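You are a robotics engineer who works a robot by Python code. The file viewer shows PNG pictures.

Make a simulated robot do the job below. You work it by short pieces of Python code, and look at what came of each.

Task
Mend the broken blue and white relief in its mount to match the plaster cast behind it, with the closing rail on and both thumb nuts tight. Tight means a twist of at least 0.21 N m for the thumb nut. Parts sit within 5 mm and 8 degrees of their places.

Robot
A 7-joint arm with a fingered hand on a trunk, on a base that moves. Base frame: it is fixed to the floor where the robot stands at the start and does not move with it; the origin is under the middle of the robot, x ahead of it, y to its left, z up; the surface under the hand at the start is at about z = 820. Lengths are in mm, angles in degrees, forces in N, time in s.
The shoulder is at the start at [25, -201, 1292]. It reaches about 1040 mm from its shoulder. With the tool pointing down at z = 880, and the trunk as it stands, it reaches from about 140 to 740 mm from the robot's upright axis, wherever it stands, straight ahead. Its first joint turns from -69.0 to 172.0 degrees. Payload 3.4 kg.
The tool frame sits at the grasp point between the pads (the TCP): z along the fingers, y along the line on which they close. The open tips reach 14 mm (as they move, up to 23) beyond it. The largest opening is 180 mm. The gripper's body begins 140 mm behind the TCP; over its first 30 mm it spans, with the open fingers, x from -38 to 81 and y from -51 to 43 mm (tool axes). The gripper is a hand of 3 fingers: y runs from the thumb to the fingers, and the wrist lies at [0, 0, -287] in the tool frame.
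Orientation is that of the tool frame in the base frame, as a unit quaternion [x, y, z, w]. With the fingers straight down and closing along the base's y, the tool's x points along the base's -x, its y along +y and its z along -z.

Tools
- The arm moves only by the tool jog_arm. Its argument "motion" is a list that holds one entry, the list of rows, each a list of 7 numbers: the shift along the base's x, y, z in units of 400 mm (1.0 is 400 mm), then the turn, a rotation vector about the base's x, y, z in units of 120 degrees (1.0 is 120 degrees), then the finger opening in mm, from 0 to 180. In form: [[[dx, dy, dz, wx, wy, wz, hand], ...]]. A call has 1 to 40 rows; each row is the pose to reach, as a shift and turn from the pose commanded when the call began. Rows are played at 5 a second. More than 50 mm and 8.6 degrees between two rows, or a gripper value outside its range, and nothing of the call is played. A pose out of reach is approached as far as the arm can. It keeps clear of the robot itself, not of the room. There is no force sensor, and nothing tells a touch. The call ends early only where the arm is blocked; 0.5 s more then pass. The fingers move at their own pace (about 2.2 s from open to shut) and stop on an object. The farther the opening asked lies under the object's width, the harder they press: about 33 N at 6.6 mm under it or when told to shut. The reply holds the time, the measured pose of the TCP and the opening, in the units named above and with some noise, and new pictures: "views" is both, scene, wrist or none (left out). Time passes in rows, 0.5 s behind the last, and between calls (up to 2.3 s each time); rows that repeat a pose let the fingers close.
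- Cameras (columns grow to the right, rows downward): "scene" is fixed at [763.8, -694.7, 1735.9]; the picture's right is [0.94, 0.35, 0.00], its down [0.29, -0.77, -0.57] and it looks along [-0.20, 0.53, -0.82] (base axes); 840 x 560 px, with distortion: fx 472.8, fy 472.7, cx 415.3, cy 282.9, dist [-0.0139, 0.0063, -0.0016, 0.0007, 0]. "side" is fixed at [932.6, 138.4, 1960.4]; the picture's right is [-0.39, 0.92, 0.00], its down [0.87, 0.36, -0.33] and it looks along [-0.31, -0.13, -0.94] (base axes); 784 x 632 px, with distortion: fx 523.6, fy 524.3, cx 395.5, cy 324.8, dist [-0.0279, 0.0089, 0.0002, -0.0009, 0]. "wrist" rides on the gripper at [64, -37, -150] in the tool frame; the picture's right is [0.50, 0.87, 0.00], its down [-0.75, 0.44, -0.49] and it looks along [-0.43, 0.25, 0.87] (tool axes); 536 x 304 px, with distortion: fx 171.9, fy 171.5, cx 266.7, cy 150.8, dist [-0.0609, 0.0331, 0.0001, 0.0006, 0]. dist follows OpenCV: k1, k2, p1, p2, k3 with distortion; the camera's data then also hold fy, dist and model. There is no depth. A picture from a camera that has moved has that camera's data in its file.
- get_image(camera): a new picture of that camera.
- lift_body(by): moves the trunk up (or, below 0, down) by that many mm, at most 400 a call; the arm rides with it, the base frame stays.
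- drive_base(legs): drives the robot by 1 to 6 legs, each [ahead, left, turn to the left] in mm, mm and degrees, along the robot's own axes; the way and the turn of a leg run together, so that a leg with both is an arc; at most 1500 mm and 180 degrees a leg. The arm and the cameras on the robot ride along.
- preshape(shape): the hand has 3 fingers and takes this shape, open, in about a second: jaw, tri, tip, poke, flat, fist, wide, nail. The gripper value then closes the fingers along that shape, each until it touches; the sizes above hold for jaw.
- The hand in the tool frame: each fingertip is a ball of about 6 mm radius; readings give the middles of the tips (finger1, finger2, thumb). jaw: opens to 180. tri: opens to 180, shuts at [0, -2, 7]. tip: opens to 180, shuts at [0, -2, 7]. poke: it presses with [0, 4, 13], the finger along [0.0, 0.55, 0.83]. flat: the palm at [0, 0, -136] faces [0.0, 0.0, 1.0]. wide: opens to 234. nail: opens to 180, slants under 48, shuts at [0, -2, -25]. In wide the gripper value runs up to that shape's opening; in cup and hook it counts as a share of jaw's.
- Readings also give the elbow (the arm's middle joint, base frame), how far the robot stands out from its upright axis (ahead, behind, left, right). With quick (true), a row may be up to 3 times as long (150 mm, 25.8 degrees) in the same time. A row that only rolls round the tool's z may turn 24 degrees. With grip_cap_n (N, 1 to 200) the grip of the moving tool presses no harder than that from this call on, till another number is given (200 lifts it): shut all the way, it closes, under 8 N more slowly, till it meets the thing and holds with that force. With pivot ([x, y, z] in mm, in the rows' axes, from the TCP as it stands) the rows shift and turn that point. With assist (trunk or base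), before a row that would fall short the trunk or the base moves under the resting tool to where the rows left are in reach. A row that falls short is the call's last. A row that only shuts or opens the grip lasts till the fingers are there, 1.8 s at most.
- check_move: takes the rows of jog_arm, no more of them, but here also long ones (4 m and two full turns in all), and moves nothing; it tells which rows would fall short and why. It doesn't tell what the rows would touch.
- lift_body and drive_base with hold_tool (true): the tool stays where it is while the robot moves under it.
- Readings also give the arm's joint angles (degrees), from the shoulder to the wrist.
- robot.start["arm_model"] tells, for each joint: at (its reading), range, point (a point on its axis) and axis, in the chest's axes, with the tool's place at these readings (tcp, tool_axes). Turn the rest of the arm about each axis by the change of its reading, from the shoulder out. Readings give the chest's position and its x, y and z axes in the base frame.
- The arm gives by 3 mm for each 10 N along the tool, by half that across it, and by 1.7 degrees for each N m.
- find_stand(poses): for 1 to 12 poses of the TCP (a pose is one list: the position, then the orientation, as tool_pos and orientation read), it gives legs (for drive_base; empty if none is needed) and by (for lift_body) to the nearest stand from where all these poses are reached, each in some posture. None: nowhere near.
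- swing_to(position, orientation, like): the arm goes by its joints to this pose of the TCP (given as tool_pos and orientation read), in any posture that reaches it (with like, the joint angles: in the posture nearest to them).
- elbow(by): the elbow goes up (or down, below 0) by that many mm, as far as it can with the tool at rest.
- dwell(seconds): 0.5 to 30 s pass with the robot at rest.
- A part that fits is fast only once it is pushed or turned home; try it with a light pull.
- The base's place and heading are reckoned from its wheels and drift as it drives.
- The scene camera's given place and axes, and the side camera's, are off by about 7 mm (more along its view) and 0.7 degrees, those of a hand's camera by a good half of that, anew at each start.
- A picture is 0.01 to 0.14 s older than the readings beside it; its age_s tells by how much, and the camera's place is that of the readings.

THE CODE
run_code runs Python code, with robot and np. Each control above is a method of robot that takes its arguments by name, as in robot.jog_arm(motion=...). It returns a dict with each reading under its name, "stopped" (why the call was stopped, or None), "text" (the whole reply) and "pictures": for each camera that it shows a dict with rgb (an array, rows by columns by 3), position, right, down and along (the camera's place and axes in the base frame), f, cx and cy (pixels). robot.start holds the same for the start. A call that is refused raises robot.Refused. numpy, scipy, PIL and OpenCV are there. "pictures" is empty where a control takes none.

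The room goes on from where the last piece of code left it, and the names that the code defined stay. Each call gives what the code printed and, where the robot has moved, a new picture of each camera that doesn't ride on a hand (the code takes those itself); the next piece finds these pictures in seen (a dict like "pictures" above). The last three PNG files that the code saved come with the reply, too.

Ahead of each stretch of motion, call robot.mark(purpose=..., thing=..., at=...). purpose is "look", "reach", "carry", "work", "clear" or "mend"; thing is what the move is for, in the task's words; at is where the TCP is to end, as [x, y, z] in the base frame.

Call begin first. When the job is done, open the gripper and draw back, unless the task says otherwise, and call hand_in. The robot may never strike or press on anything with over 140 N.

Request:
begin()

```text
The code runs in /workdir/runs/start0.
time_s: 0.0
tool_pos: [398.6, -397.1, 1081.0]
orientation: [0.0, 1.0, -0.001, -0.001]
width: 180.2
shape: jaw
fingertips: [[83.0, 47.7, 7.0], [-83.1, 47.9, 7.6], [-0.8, -95.7, 7.4]]
joint angles: [86.7, 84.5, -71.0, 131.8, 99.4, -101.4, -41.9]
elbow: [91.8, -581.1, 1295.9]
trunk travel left (down, up): [-398.0, 145.0]
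robot x, y, heading: [1.9, -0.1, 0.1]
stands out: [491.0, 257.0, 239.0, 663.0]
chest position: [6.7, -7.2, 1291.1]
chest axes: [[0.9999, 0.0001, -0.0172], [0.0, 1.0, 0.0057], [0.0172, -0.0057, 0.9998]]
at 0 s; pictures: scene, side
```

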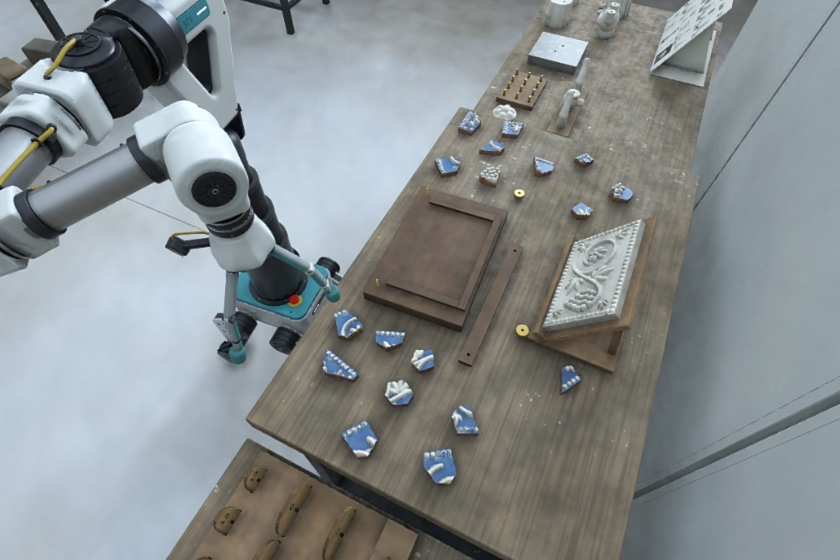

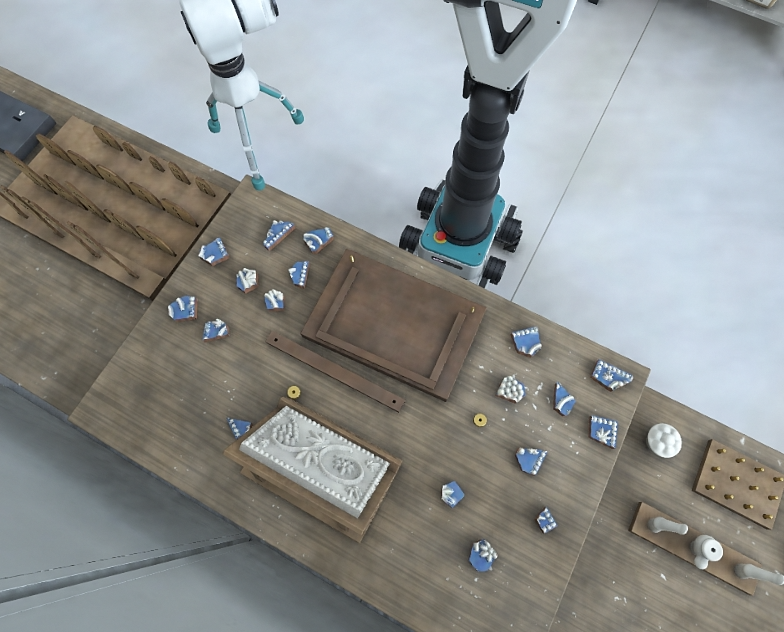

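```python
import cv2, json
from PIL import Image
print(robot.start.keys())
for k,v in robot.start.items():
    if k not in('pictures',): print(k, str(v)[:2500])
for k,v in robot.start['pictures'].items():
    print(k,{a:(b if a!='rgb' else b.shape) for a,b in v.items()})
```

```text
dict_keys(['stopped', 'text', 'time_s', 'tool_pos', 'orientation', 'width', 'shape', 'fingertips', 'joint angles', 'elbow', 'trunk travel left (down, up)', 'robot x, y, heading', 'stands out', 'chest position', 'chest axes', 'pictures', 'arm_model'])
stopped None
text time_s: 0.0
tool_pos: [398.6, -397.1, 1081.0]
orientation: [0.0, 1.0, -0.001, -0.001]
width: 180.2
shape: jaw
fingertips: [[83.0, 47.7, 7.0], [-83.1, 47.9, 7.6], [-0.8, -95.7, 7.4]]
joint angles: [86.7, 84.5, -71.0, 131.8, 99.4, -101.4, -41.9]
elbow: [91.8, -581.1, 1295.9]
trunk travel left (down, up): [-398.0, 145.0]
robot x, y, heading: [1.9, -0.1, 0.1]
stands out: [491.0, 257.0, 239.0, 663.0]
chest position: [6.7, -7.2, 1291.1]
chest axes: [[0.9999, 0.0001, -0.0172], [0.0, 1.0, 0.0057], [0.0172, -0.0057, 0.9998]]
time_s 0.0
tool_pos [398.6, -397.1, 1081.0]
orientation [0.0, 1.0, -0.001, -0.001]
width 180.2
shape jaw
fingertips [[83.0, 47.7, 7.0], [-83.1, 47.9, 7.6], [-0.8, -95.7, 7.4]]
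joint angles [86.7, 84.5, -71.0, 131.8, 99.4, -101.4, -41.9]
elbow [91.8, -581.1, 1295.9]
trunk travel left (down, up) [-398.0, 145.0]
robot x, y, heading [1.9, -0.1, 0.1]
stands out [491.0, 257.0, 239.0, 663.0]
chest position [6.7, -7.2, 1291.1]
chest axes [[0.9999, 0.0001, -0.0172], [0.0, 1.0, 0.0057], [0.0172, -0.0057, 0.9998]]
arm_model {'at': [86.66, 84.49, -71.04, 131.82, 99.42, -101.42, -41.86], 'range': [[-66.0, 170.0], [-23.0, 147.0], [-147.0, 147.0], [2.0, 144.0], [-164.0, 164.0], [-115.0, 115.0], [-172.0, 172.0]], 'point': [[17.8, -118.7, 1.3], [17.8, -193.6, 1.7], [28.9, -308.5, 1.7], [85.4, -573.6, 10.5], [182.2, -512.2, 39.2], [388.7, -379.6, 89.2], [389.6, -380.2, 34.2]], 'axis': [[-0.0001, -1.0, 0.0057], [-0.0567, -0.0057, -0.9984], [0.0957, -0.9954, 0.0003], [-0.2693, -0.0256, 0.9627], [0.6503, 0.7325, 0.2014], [0.7448, -0.6669, 0.0205], [0.0176, -0.0111, -0.9998]], 'slides': [False, False, False, False, False, False, False], 'tcp': [393.7, -382.8, -198.0], 'tool_axes': [[-0.9998, -0.0005, -0.0176], [-0.0003, 0.9999, -0.0111], [0.0176, -0.0111, -0.9998]]}
scene {'position': array([ 763.8, -694.7, 1735.9]), 'right': array([0.9364, 0.3509, 0.    ]), 'down': array([ 0.2889, -0.771 , -0.5675]), 'along': array([-0.1991,  0.5315, -0.8233]), 'f': 472.8, 'cx': 415.3, 'cy': 282.9, 'fy': 472.7, 'dist': array([-0.0139,  0.0063, -0.0016,  0.0007,  0.    ]), 'model': 'radial', 'age_s': 0.026, 'rgb': (560, 840, 3)}
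wrist {'position': array([ 336. , -431.4, 1231.1]), 'right': array([-0.5   ,  0.8661,  0.0014]), 'down': array([0.754 , 0.4345, 0.4927]), 'along': array([ 0.426 ,  0.2474, -0.8702]), 'f': 171.9, 'cx': 266.7, 'cy': 150.8, 'fy': 171.5, 'dist': array([-0.0609,  0.0331,  0.0001,  0.0006,  0.    ]), 'model': 'radial', 'age_s': 0.049, 'rgb': (304, 536, 3)}
side {'position': array([ 932.6,  138.4, 1960.4]), 'right': array([-0.3859,  0.9225,  0.    ]), 'down': array([ 0.8702,  0.364 , -0.3322]), 'along': array([-0.3065, -0.1282, -0.9432]), 'f': 523.6, 'cx': 395.5, 'cy': 324.8, 'fy': 524.3, 'dist': array([-0.0279,  0.0089,  0.0002, -0.0009,  0.    ]), 'model': 'radial', 'age_s': 0.046, 'rgb': (632, 784, 3)}
at 0 s; pictures: none, as the robot has not moved
```

```python
def grab(cam,n=6):
    ims=[];
    for i in range(n):
        r=robot.get_image(camera=cam)
        p=r['pictures'][cam]
        ims.append(p['rgb'].astype(np.float32))
    p=dict(p); p['avg']=np.mean(ims,0); p['all']=ims
    return p
S0=grab('scene',12); D0=grab('side',12)
print(np.std(S0['all'],0).mean(), np.std(D0['all'],0).mean())
def save(name,a): Image.fromarray(np.clip(a,0,255).astype(np.uint8)).save(name)
def crop(p,x0,y0,x1,y1,s,name=None):
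    a=p['avg'] if 'avg' in p else p['rgb']
    a=cv2.resize(np.float32(a[y0:y1,x0:x1]),None,fx=s,fy=s,interpolation=cv2.INTER_CUBIC)
    if name: save(name,a)
    return a
crop(S0,300,90,680,500,3,'a.png');crop(D0,150,200,660,590,3,'b.png');
W0=grab('wrist',4); crop(W0,0,0,536,304,2,'c.png');
print(robot.get_image(camera='side')['text'])
```

```text
0.7162278 0.71910775
taken
at 0 s; pictures: a.png, b.png, c.png
```

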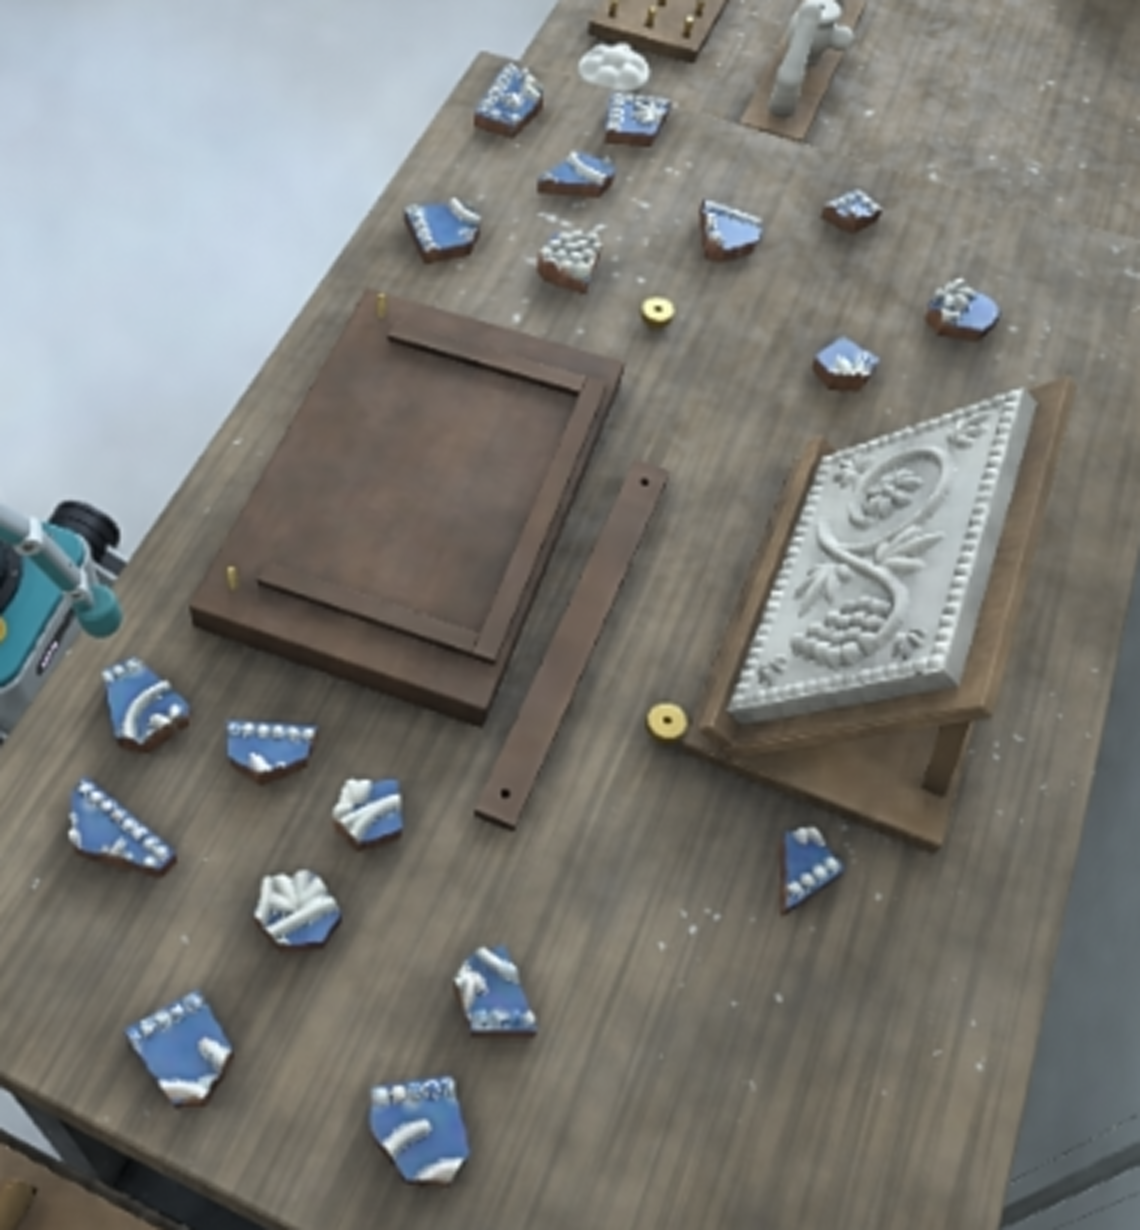

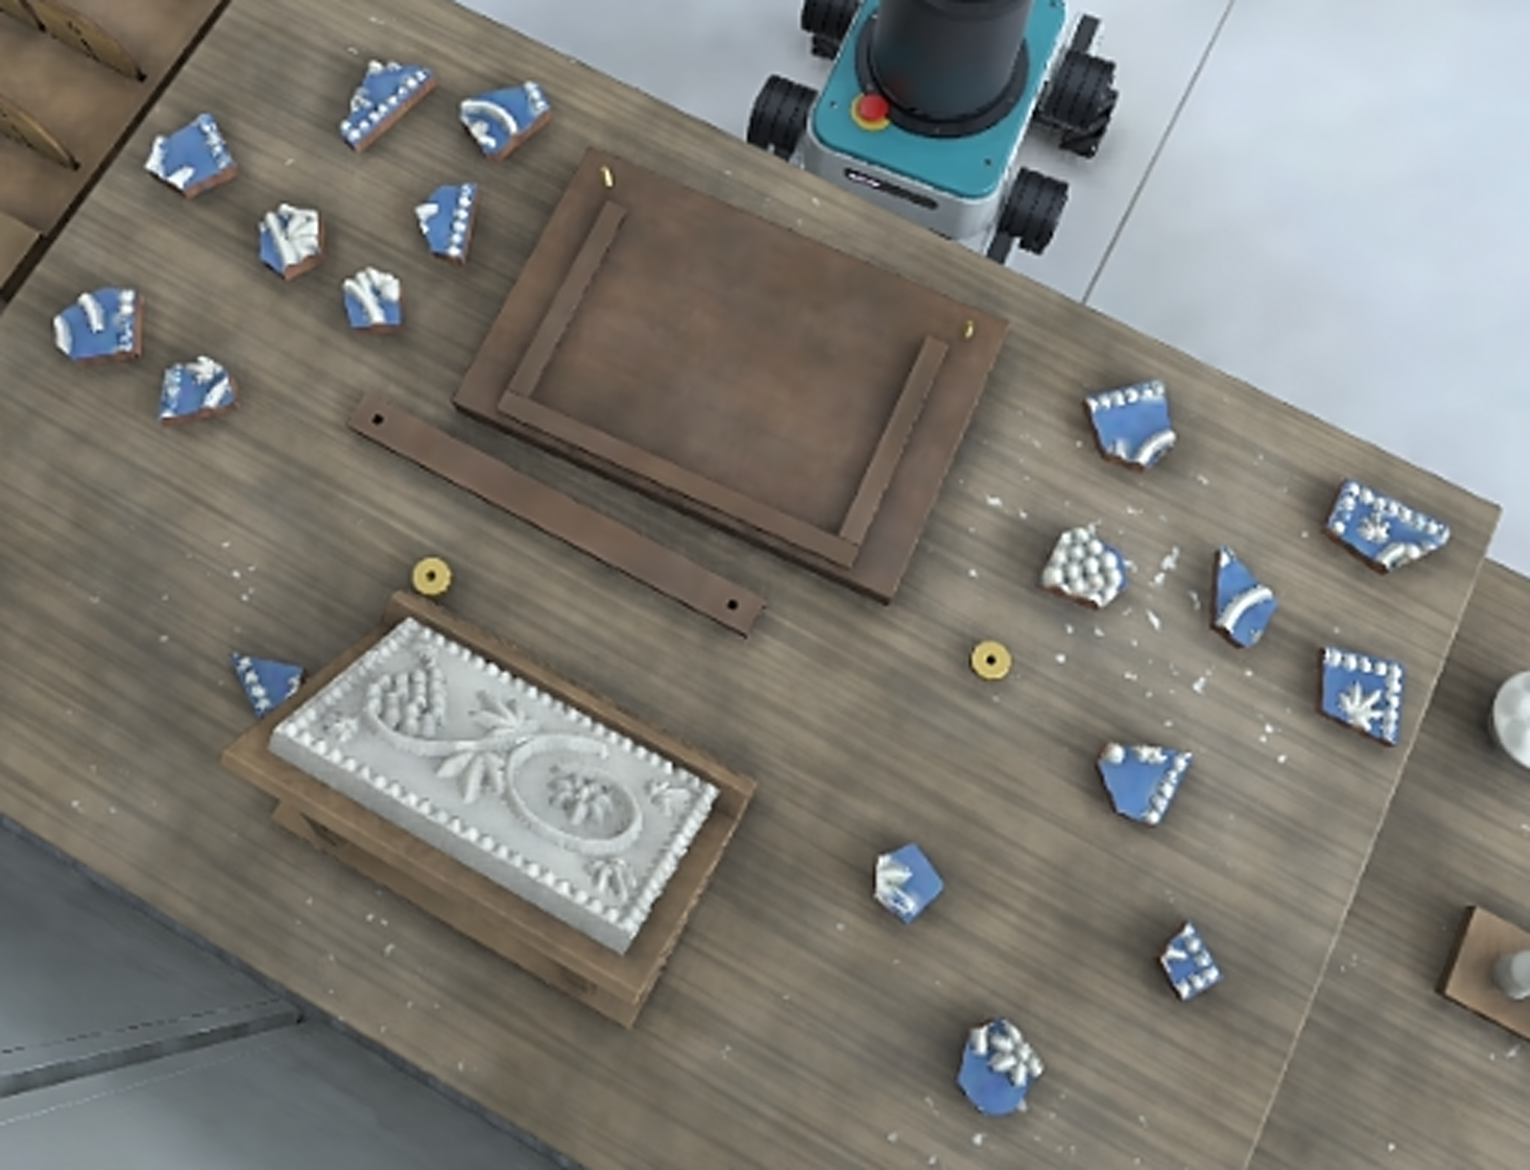

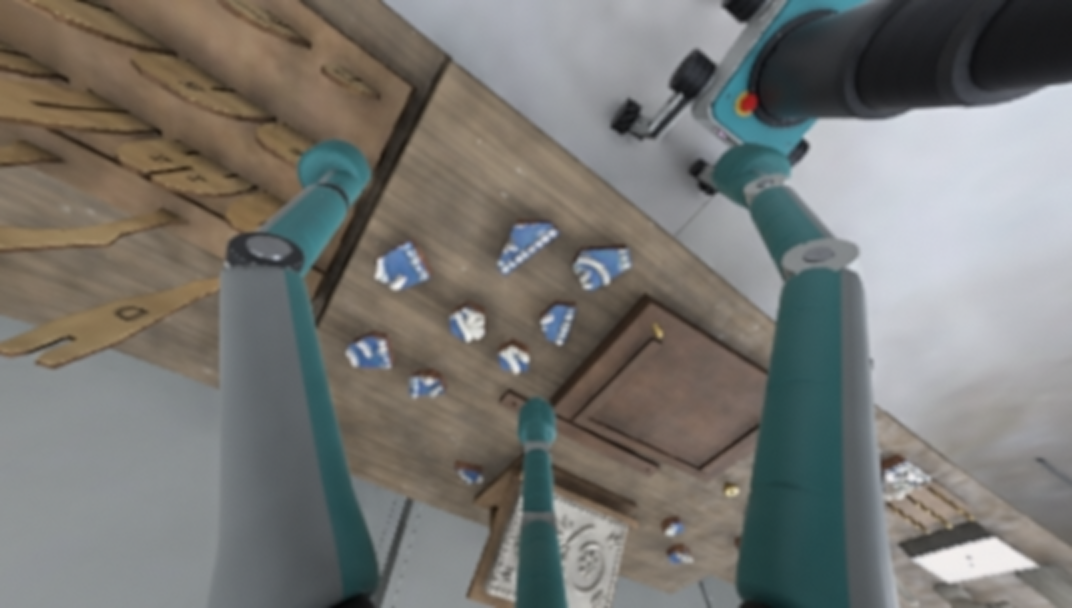

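```python
from scipy.spatial.transform import Rotation as Rot
from scipy.optimize import least_squares
def camR(c): return np.array([c['right'],c['down'],c['along']],float)
def K(c): return np.array([[c['f'],0,c['cx']],[0,c['fy'],c['cy']],[0,0,1.]])
def proj(c,P):
    P=np.asarray(P,float); sh=P.shape[:-1]
    q=(P.reshape(-1,3)-c['position'])@camR(c).T
    x=q[:,0]/q[:,2]; y=q[:,1]/q[:,2]; k1,k2,p1,p2,k3=c['dist']
    r2=x*x+y*y; d=1+k1*r2+k2*r2*r2+k3*r2**3
    xd=x*d+2*p1*x*y+p2*(r2+2*x*x); yd=y*d+p1*(r2+2*y*y)+2*p2*x*y
    return np.stack([c['f']*xd+c['cx'],c['fy']*yd+c['cy']],-1).reshape(sh+(2,))
def ray(c,uv):
    uv=np.asarray(uv,float); sh=uv.shape[:-1]
    n=cv2.undistortPointsIter(uv.reshape(-1,1,2),K(c),np.array(c['dist']),None,None,(3,50,1e-9)).reshape(-1,2)
    d=np.c_[n,np.ones(len(n))]@camR(c)
    return (d/np.linalg.norm(d,axis=1,keepdims=True)).reshape(sh+(3,))
def back(c,uv,z):
    d=ray(c,uv); t=(z-c['position'][2])/d[...,2]
    return c['position']+d*t[...,None]
def tri(cs,uvs):
    A=np.zeros((3,3));b=np.zeros(3)
    for c,uv in zip(cs,uvs):
        d=ray(c,uv); M=np.eye(3)-np.outer(d,d); A+=M; b+=M@c['position']
    P=np.linalg.solve(A,b)
    return P,[np.round(proj(c,P)-uv,2) for c,uv in zip(cs,uvs)]
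def img(c): return np.float32(c['avg'] if 'avg' in c else c['rgb'])
# ortho view as the robot sees it: up = +x, right = -y
def ortho(c,xc,yc,hx,hy,z,s,interp=cv2.INTER_CUBIC):
    H=int(2*hx*s);W=int(2*hy*s)
    X=xc+hx-(np.arange(H)+.5)/s; Y=yc+hy-(np.arange(W)+.5)/s
    P=np.stack([np.repeat(X[:,None],W,1),np.repeat(Y[None],H,0),np.full((H,W),z)],-1)
    uv=proj(c,P).astype(np.float32)
    return cv2.remap(img(c),uv[...,0],uv[...,1],interp)
def cpix(p,x0,y0,s): return (np.array(p,float)+.5)/s-.5+[x0,y0]
sc=lambda p: cpix(p,300,90,3); sd=lambda p:cpix(p,150,200,3)
pts={'nutL':((657,309),(990,659)),'nutR':((667,720),(431,575)),'holeL':((644,482),(732,604)),'holeR':((505,793),(377,418)),
'studLtop':((381,295),(970,324)),'studRtop':((231,569),(604,169)),'mNearR':((191,607),(588,147)),'mFarR':((486,707),(453,401)),'mFarL':((625,361),(890,598)),'mNearL':((368,290),(1009,322))}
for k,(a,b) in pts.items():
    P,e=tri([S0,D0],[sc(a),sd(b)]); print(k,P.round(1),e)
save('a.png',ortho(D0,600,0,330,520,835,1.6)); save('b.png',ortho(S0,600,0,330,520,835,1.6))
```

```text
nutL [701.7 232.8 858.3] [array([-0.44, -0.3 ]), array([-0.33,  0.56])]
nutR [ 801.  -157.   852.4] [array([-1.69, -0.98]), array([-1.11,  1.56])]
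holeL [735.2  50.  849.4] [array([-1.  , -0.61]), array([-0.68,  1.11])]
holeR [ 709.5 -248.6  846. ] [array([-1.76, -1.1 ]), array([-1.06,  1.58])]
studLtop [483.1 134.4 889.5] [array([-0.23, -0.22]), array([-0.16,  0.31])]
studRtop [ 472.2 -165.6  885.4] [array([-1.1 , -0.78]), array([-0.55,  1.14])]
mNearR [ 449.2 -192.1  860.5] [array([-1.21, -0.85]), array([-0.59,  1.24])]
mFarR [ 678.8 -197.2  861.8] [array([-1.5 , -0.95]), array([-0.9 ,  1.42])]
mFarL [691.3 152.5 869.7] [array([-0.61, -0.4 ]), array([-0.43,  0.74])]
mNearL [461.2 160.7 865.1] [array([-0.58, -0.46]), array([-0.38,  0.74])]
at 0 s; pictures: a.png, b.png
```

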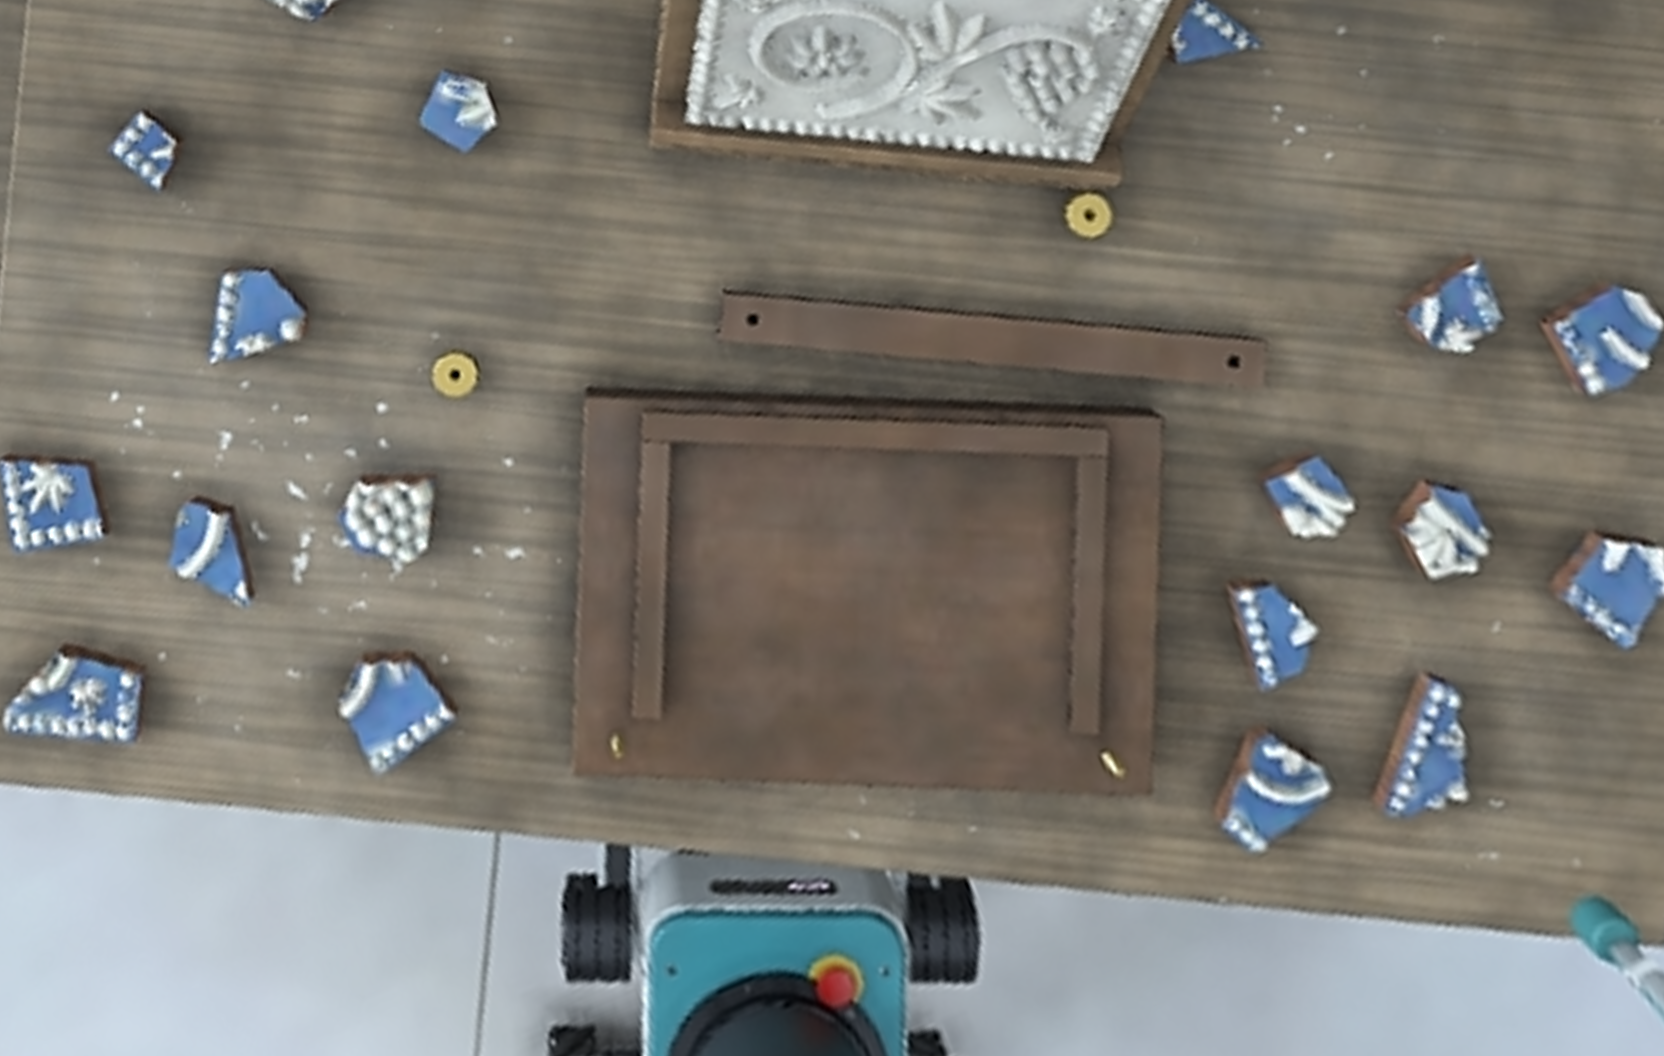

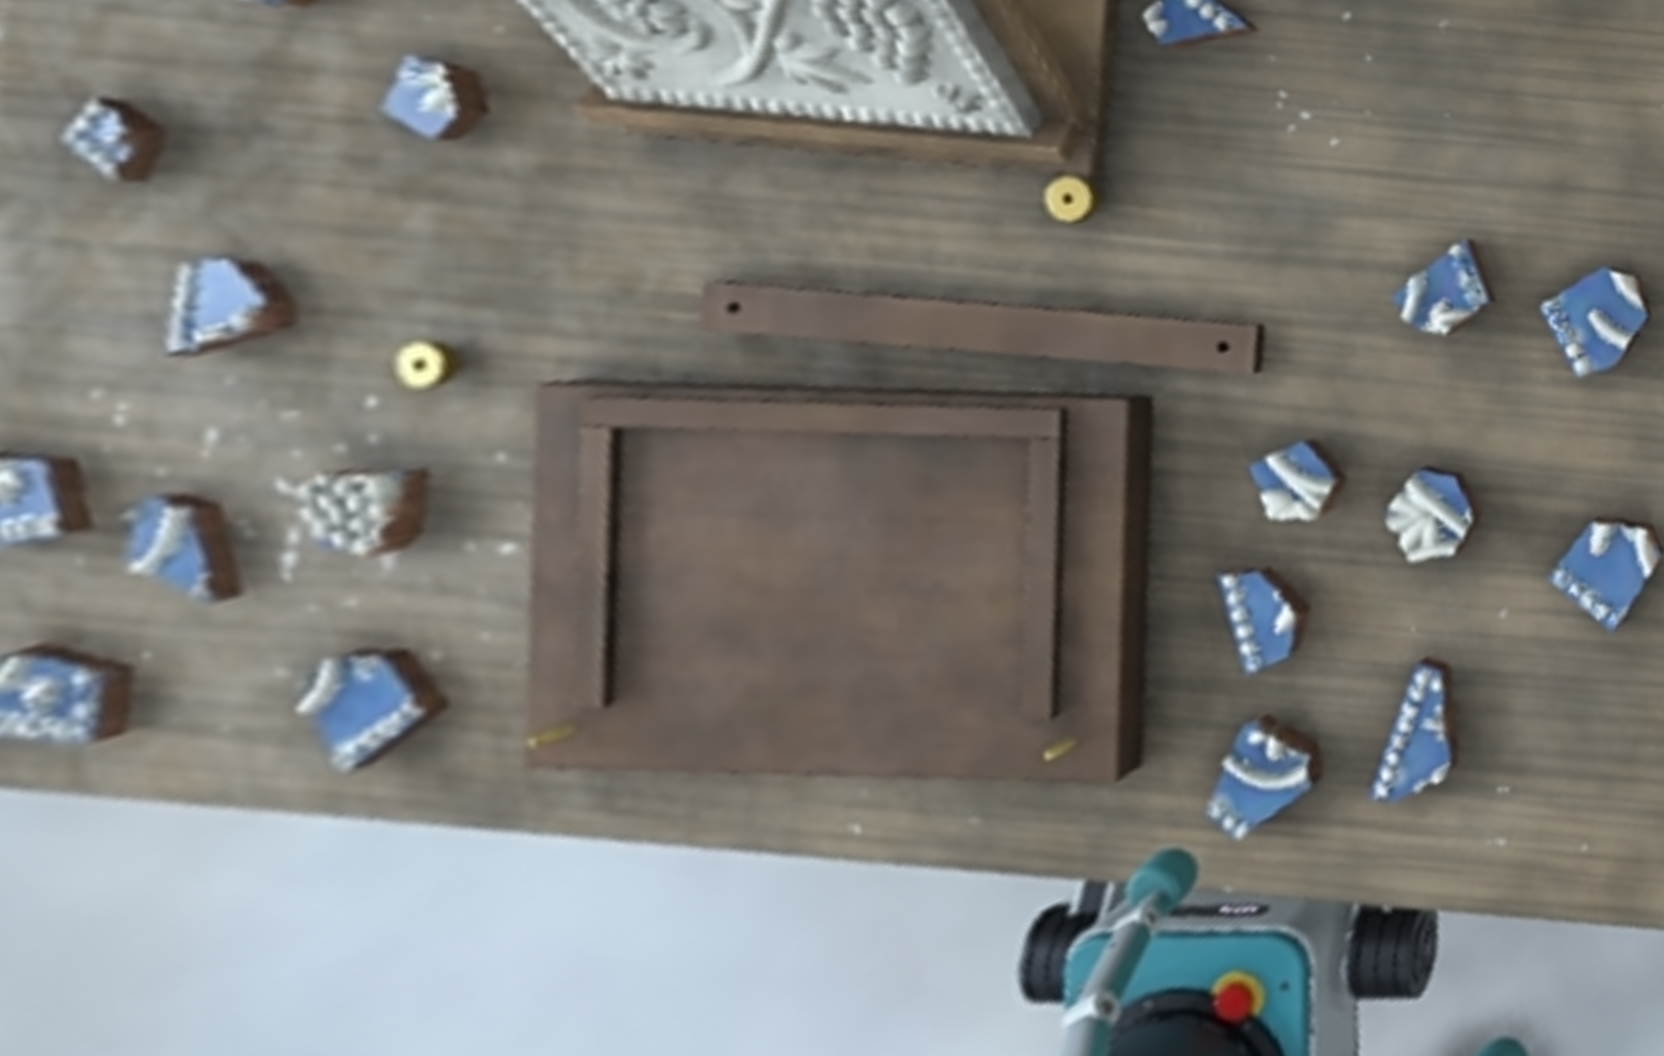

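```python
crop(D0,230,395,400,525,8,'a.png'); crop(S0,530,210,660,345,8,'b.png');
```

```text
at 0 s; pictures: a.png, b.png
```

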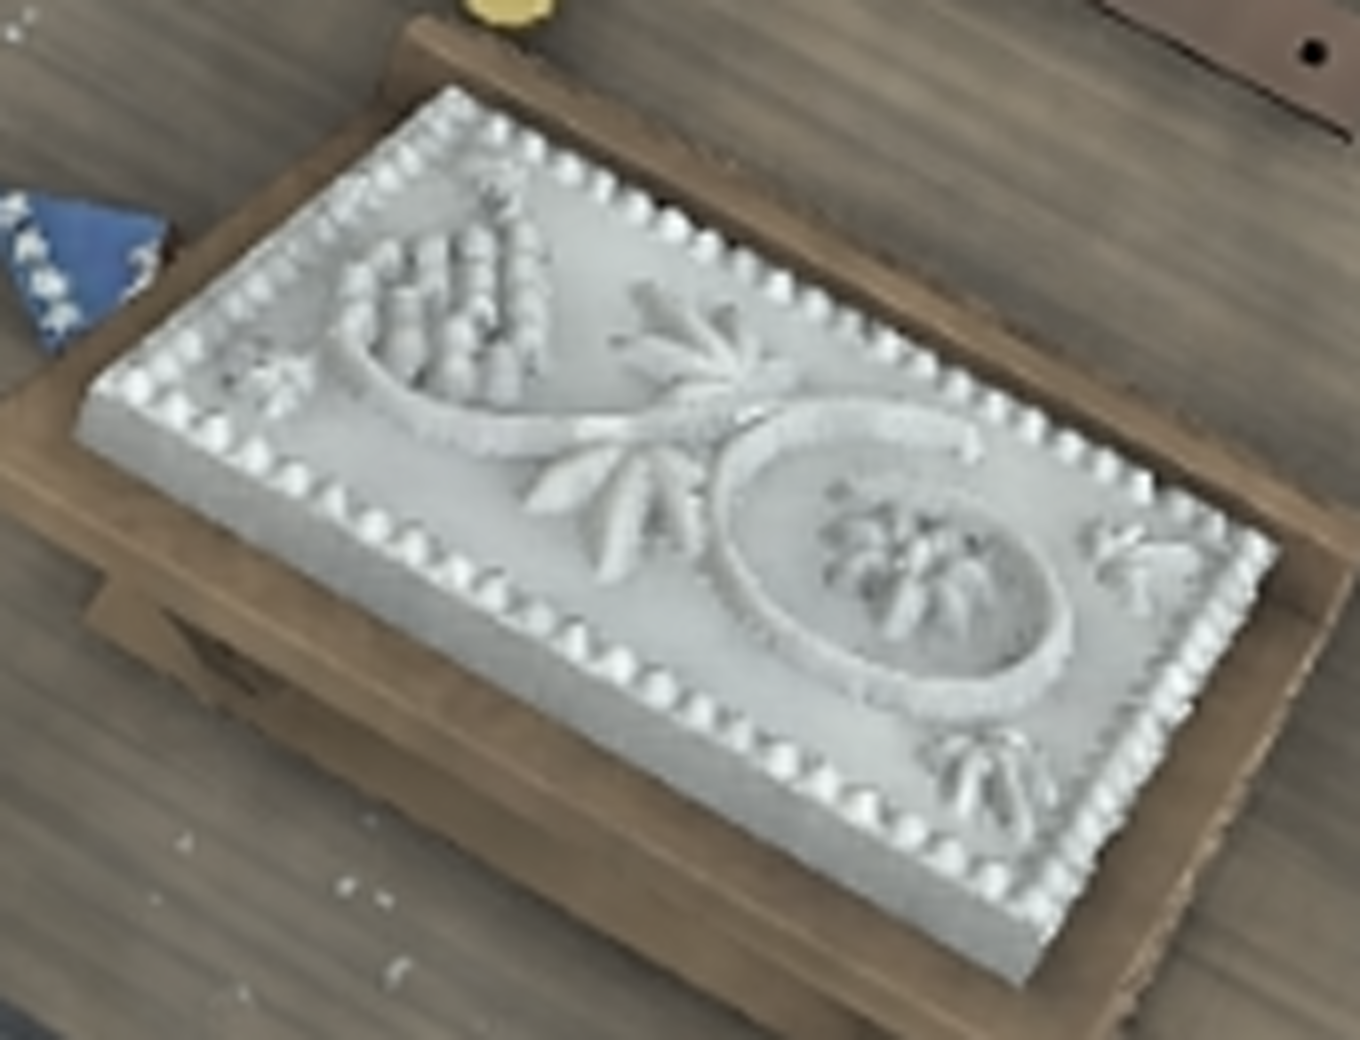

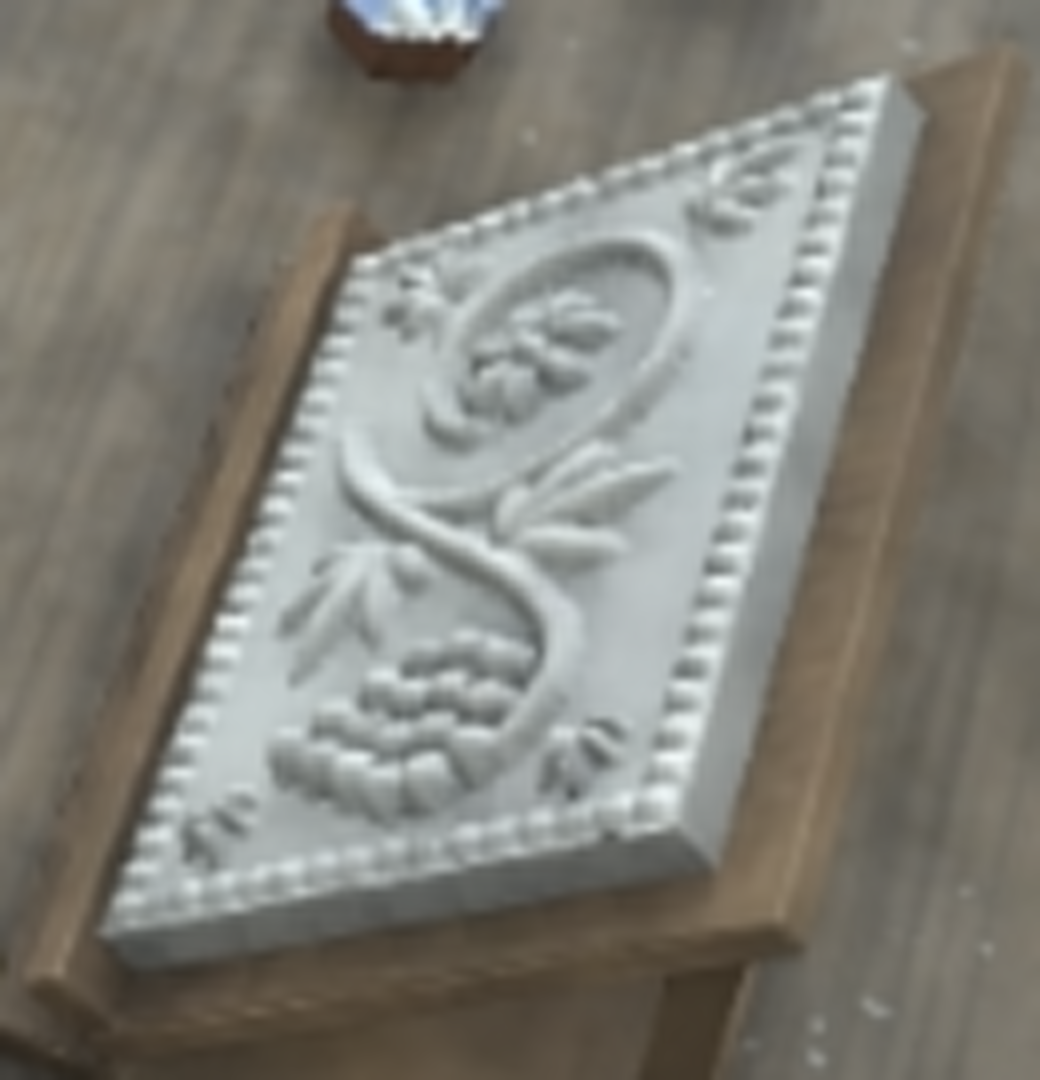

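```python
# cast corners: TL, TR, BR, BL as the robot sees it
cd=cpix([(1038,932),(88,388),(455,88),(1281,548)],230,395,8)
cs=cpix([(888,76),(682,826),(100,936),(356,256)],530,210,8)
CP=np.array([tri([S0,D0],[a,b])[0] for a,b in zip(cs,cd)]);print(CP.round(1)); print([np.linalg.norm(CP[i]-CP[(i+1)%4]).round(1) for i in range(4)])
def rect(c,uv,Wm,Hm,s,m=8):
    n=cv2.undistortPoints(np.array(uv,float).reshape(-1,1,2),K(c),np.array(c['dist'])).reshape(-1,2)
    Hh=cv2.getPerspectiveTransform(np.float32([[0,0],[Wm,0],[Wm,Hm],[0,Hm]]),np.float32(n))
    u,v=np.meshgrid((np.arange(int((Wm+2*m)*s))+.5)/s-m,(np.arange(int((Hm+2*m)*s))+.5)/s-m)
    q=np.stack([u,v,np.ones_like(u)],-1)@Hh.T; q/=q[...,2:]
    p=proj(c,q@camR(c)+c['position']).astype(np.float32)
    return cv2.remap(img(c),p[...,0],p[...,1],cv2.INTER_CUBIC)
A=rect(D0,cd,240,160,4);B=rect(S0,cs,240,160,4)
save('a.png',np.vstack([(A-110)*1.8,(B-110)*1.8]))
# shards
sh_side={'A':(190,155),'B':(385,100),'C':(505,118),'D':(290,238),'E':(447,220),'F':(372,298),'G':(98,322),'H':(197,390),'I':(268,682),
'J':(1130,422),'K':(1385,522),'L':(1083,565),'M':(1243,600),'N':(1362,692),'O':(1140,780),'P':(907,882),'Q':(1190,960),'R':(998,1066)}
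sh_scene={'A':(181,1047),'B':(118,825),'C':(143,702),'D':(298,908),'E':(270,745),'F':(369,810),'G':(419,1129),'H':(493,992),'I':(808,865),
'J':(443,225),'K':(509,95),'L':(570,252),'M':(577,173),'N':(637,113),'O':(730,226),'P':(845,358),'Q':(852,206),'R':(962,307)}
SP={}
for k in sh_side:
    SP[k],e=tri([S0,D0],[sc(sh_scene[k]),sd(sh_side[k])]); print(k,SP[k].round(0))
def tiles(c,pix,conv,z,s=4,h=45,keys=None):
    T=[]
    for k in (keys or pix):
        P=back(c,conv(pix[k]),z); t=ortho(c,P[0],P[1],h,h,z,s).copy()
        cv2.putText(t,k,(5,25),0,0.9,(255,255,0),2); T.append(t)
    return T
def grid(T,n):
    T=T+[np.zeros_like(T[0])]*((-len(T))%n)
    return np.vstack([np.hstack(T[i:i+n]) for i in range(0,len(T),n)])
save('b.png',grid(tiles(D0,sh_side,sd,855,4,44),5)); save('c.png',grid(tiles(S0,sh_scene,sc,855,4,44),5))
```

```text
[[ 962.6   82.2 1013.9]
 [ 941.3 -161.  1009.7]
 [ 836.9 -150.4  877.3]
 [ 860.1   93.8  885.5]]
[np.float64(244.2), np.float64(168.9), np.float64(245.4), np.float64(164.8)]
A [ 571. -486.  844.]
B [ 469. -364.  846.]
C [ 444. -269.  843.]
D [ 606. -377.  848.]
E [ 544. -271.  847.]
F [ 626. -295.  849.]
G [ 725. -481.  847.]
H [ 743. -385.  845.]
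I [ 914. -230.  849.]
J [496. 270. 857.]
K [499. 463. 863.]
L [613. 271. 862.]
M [590. 387. 853.]
N [623. 480. 863.]
O [740. 355. 862.]
P [864. 232. 858.]
Q [838. 422. 861.]
R [948. 326. 860.]
at 0 s; pictures: a.png, b.png, c.png
```

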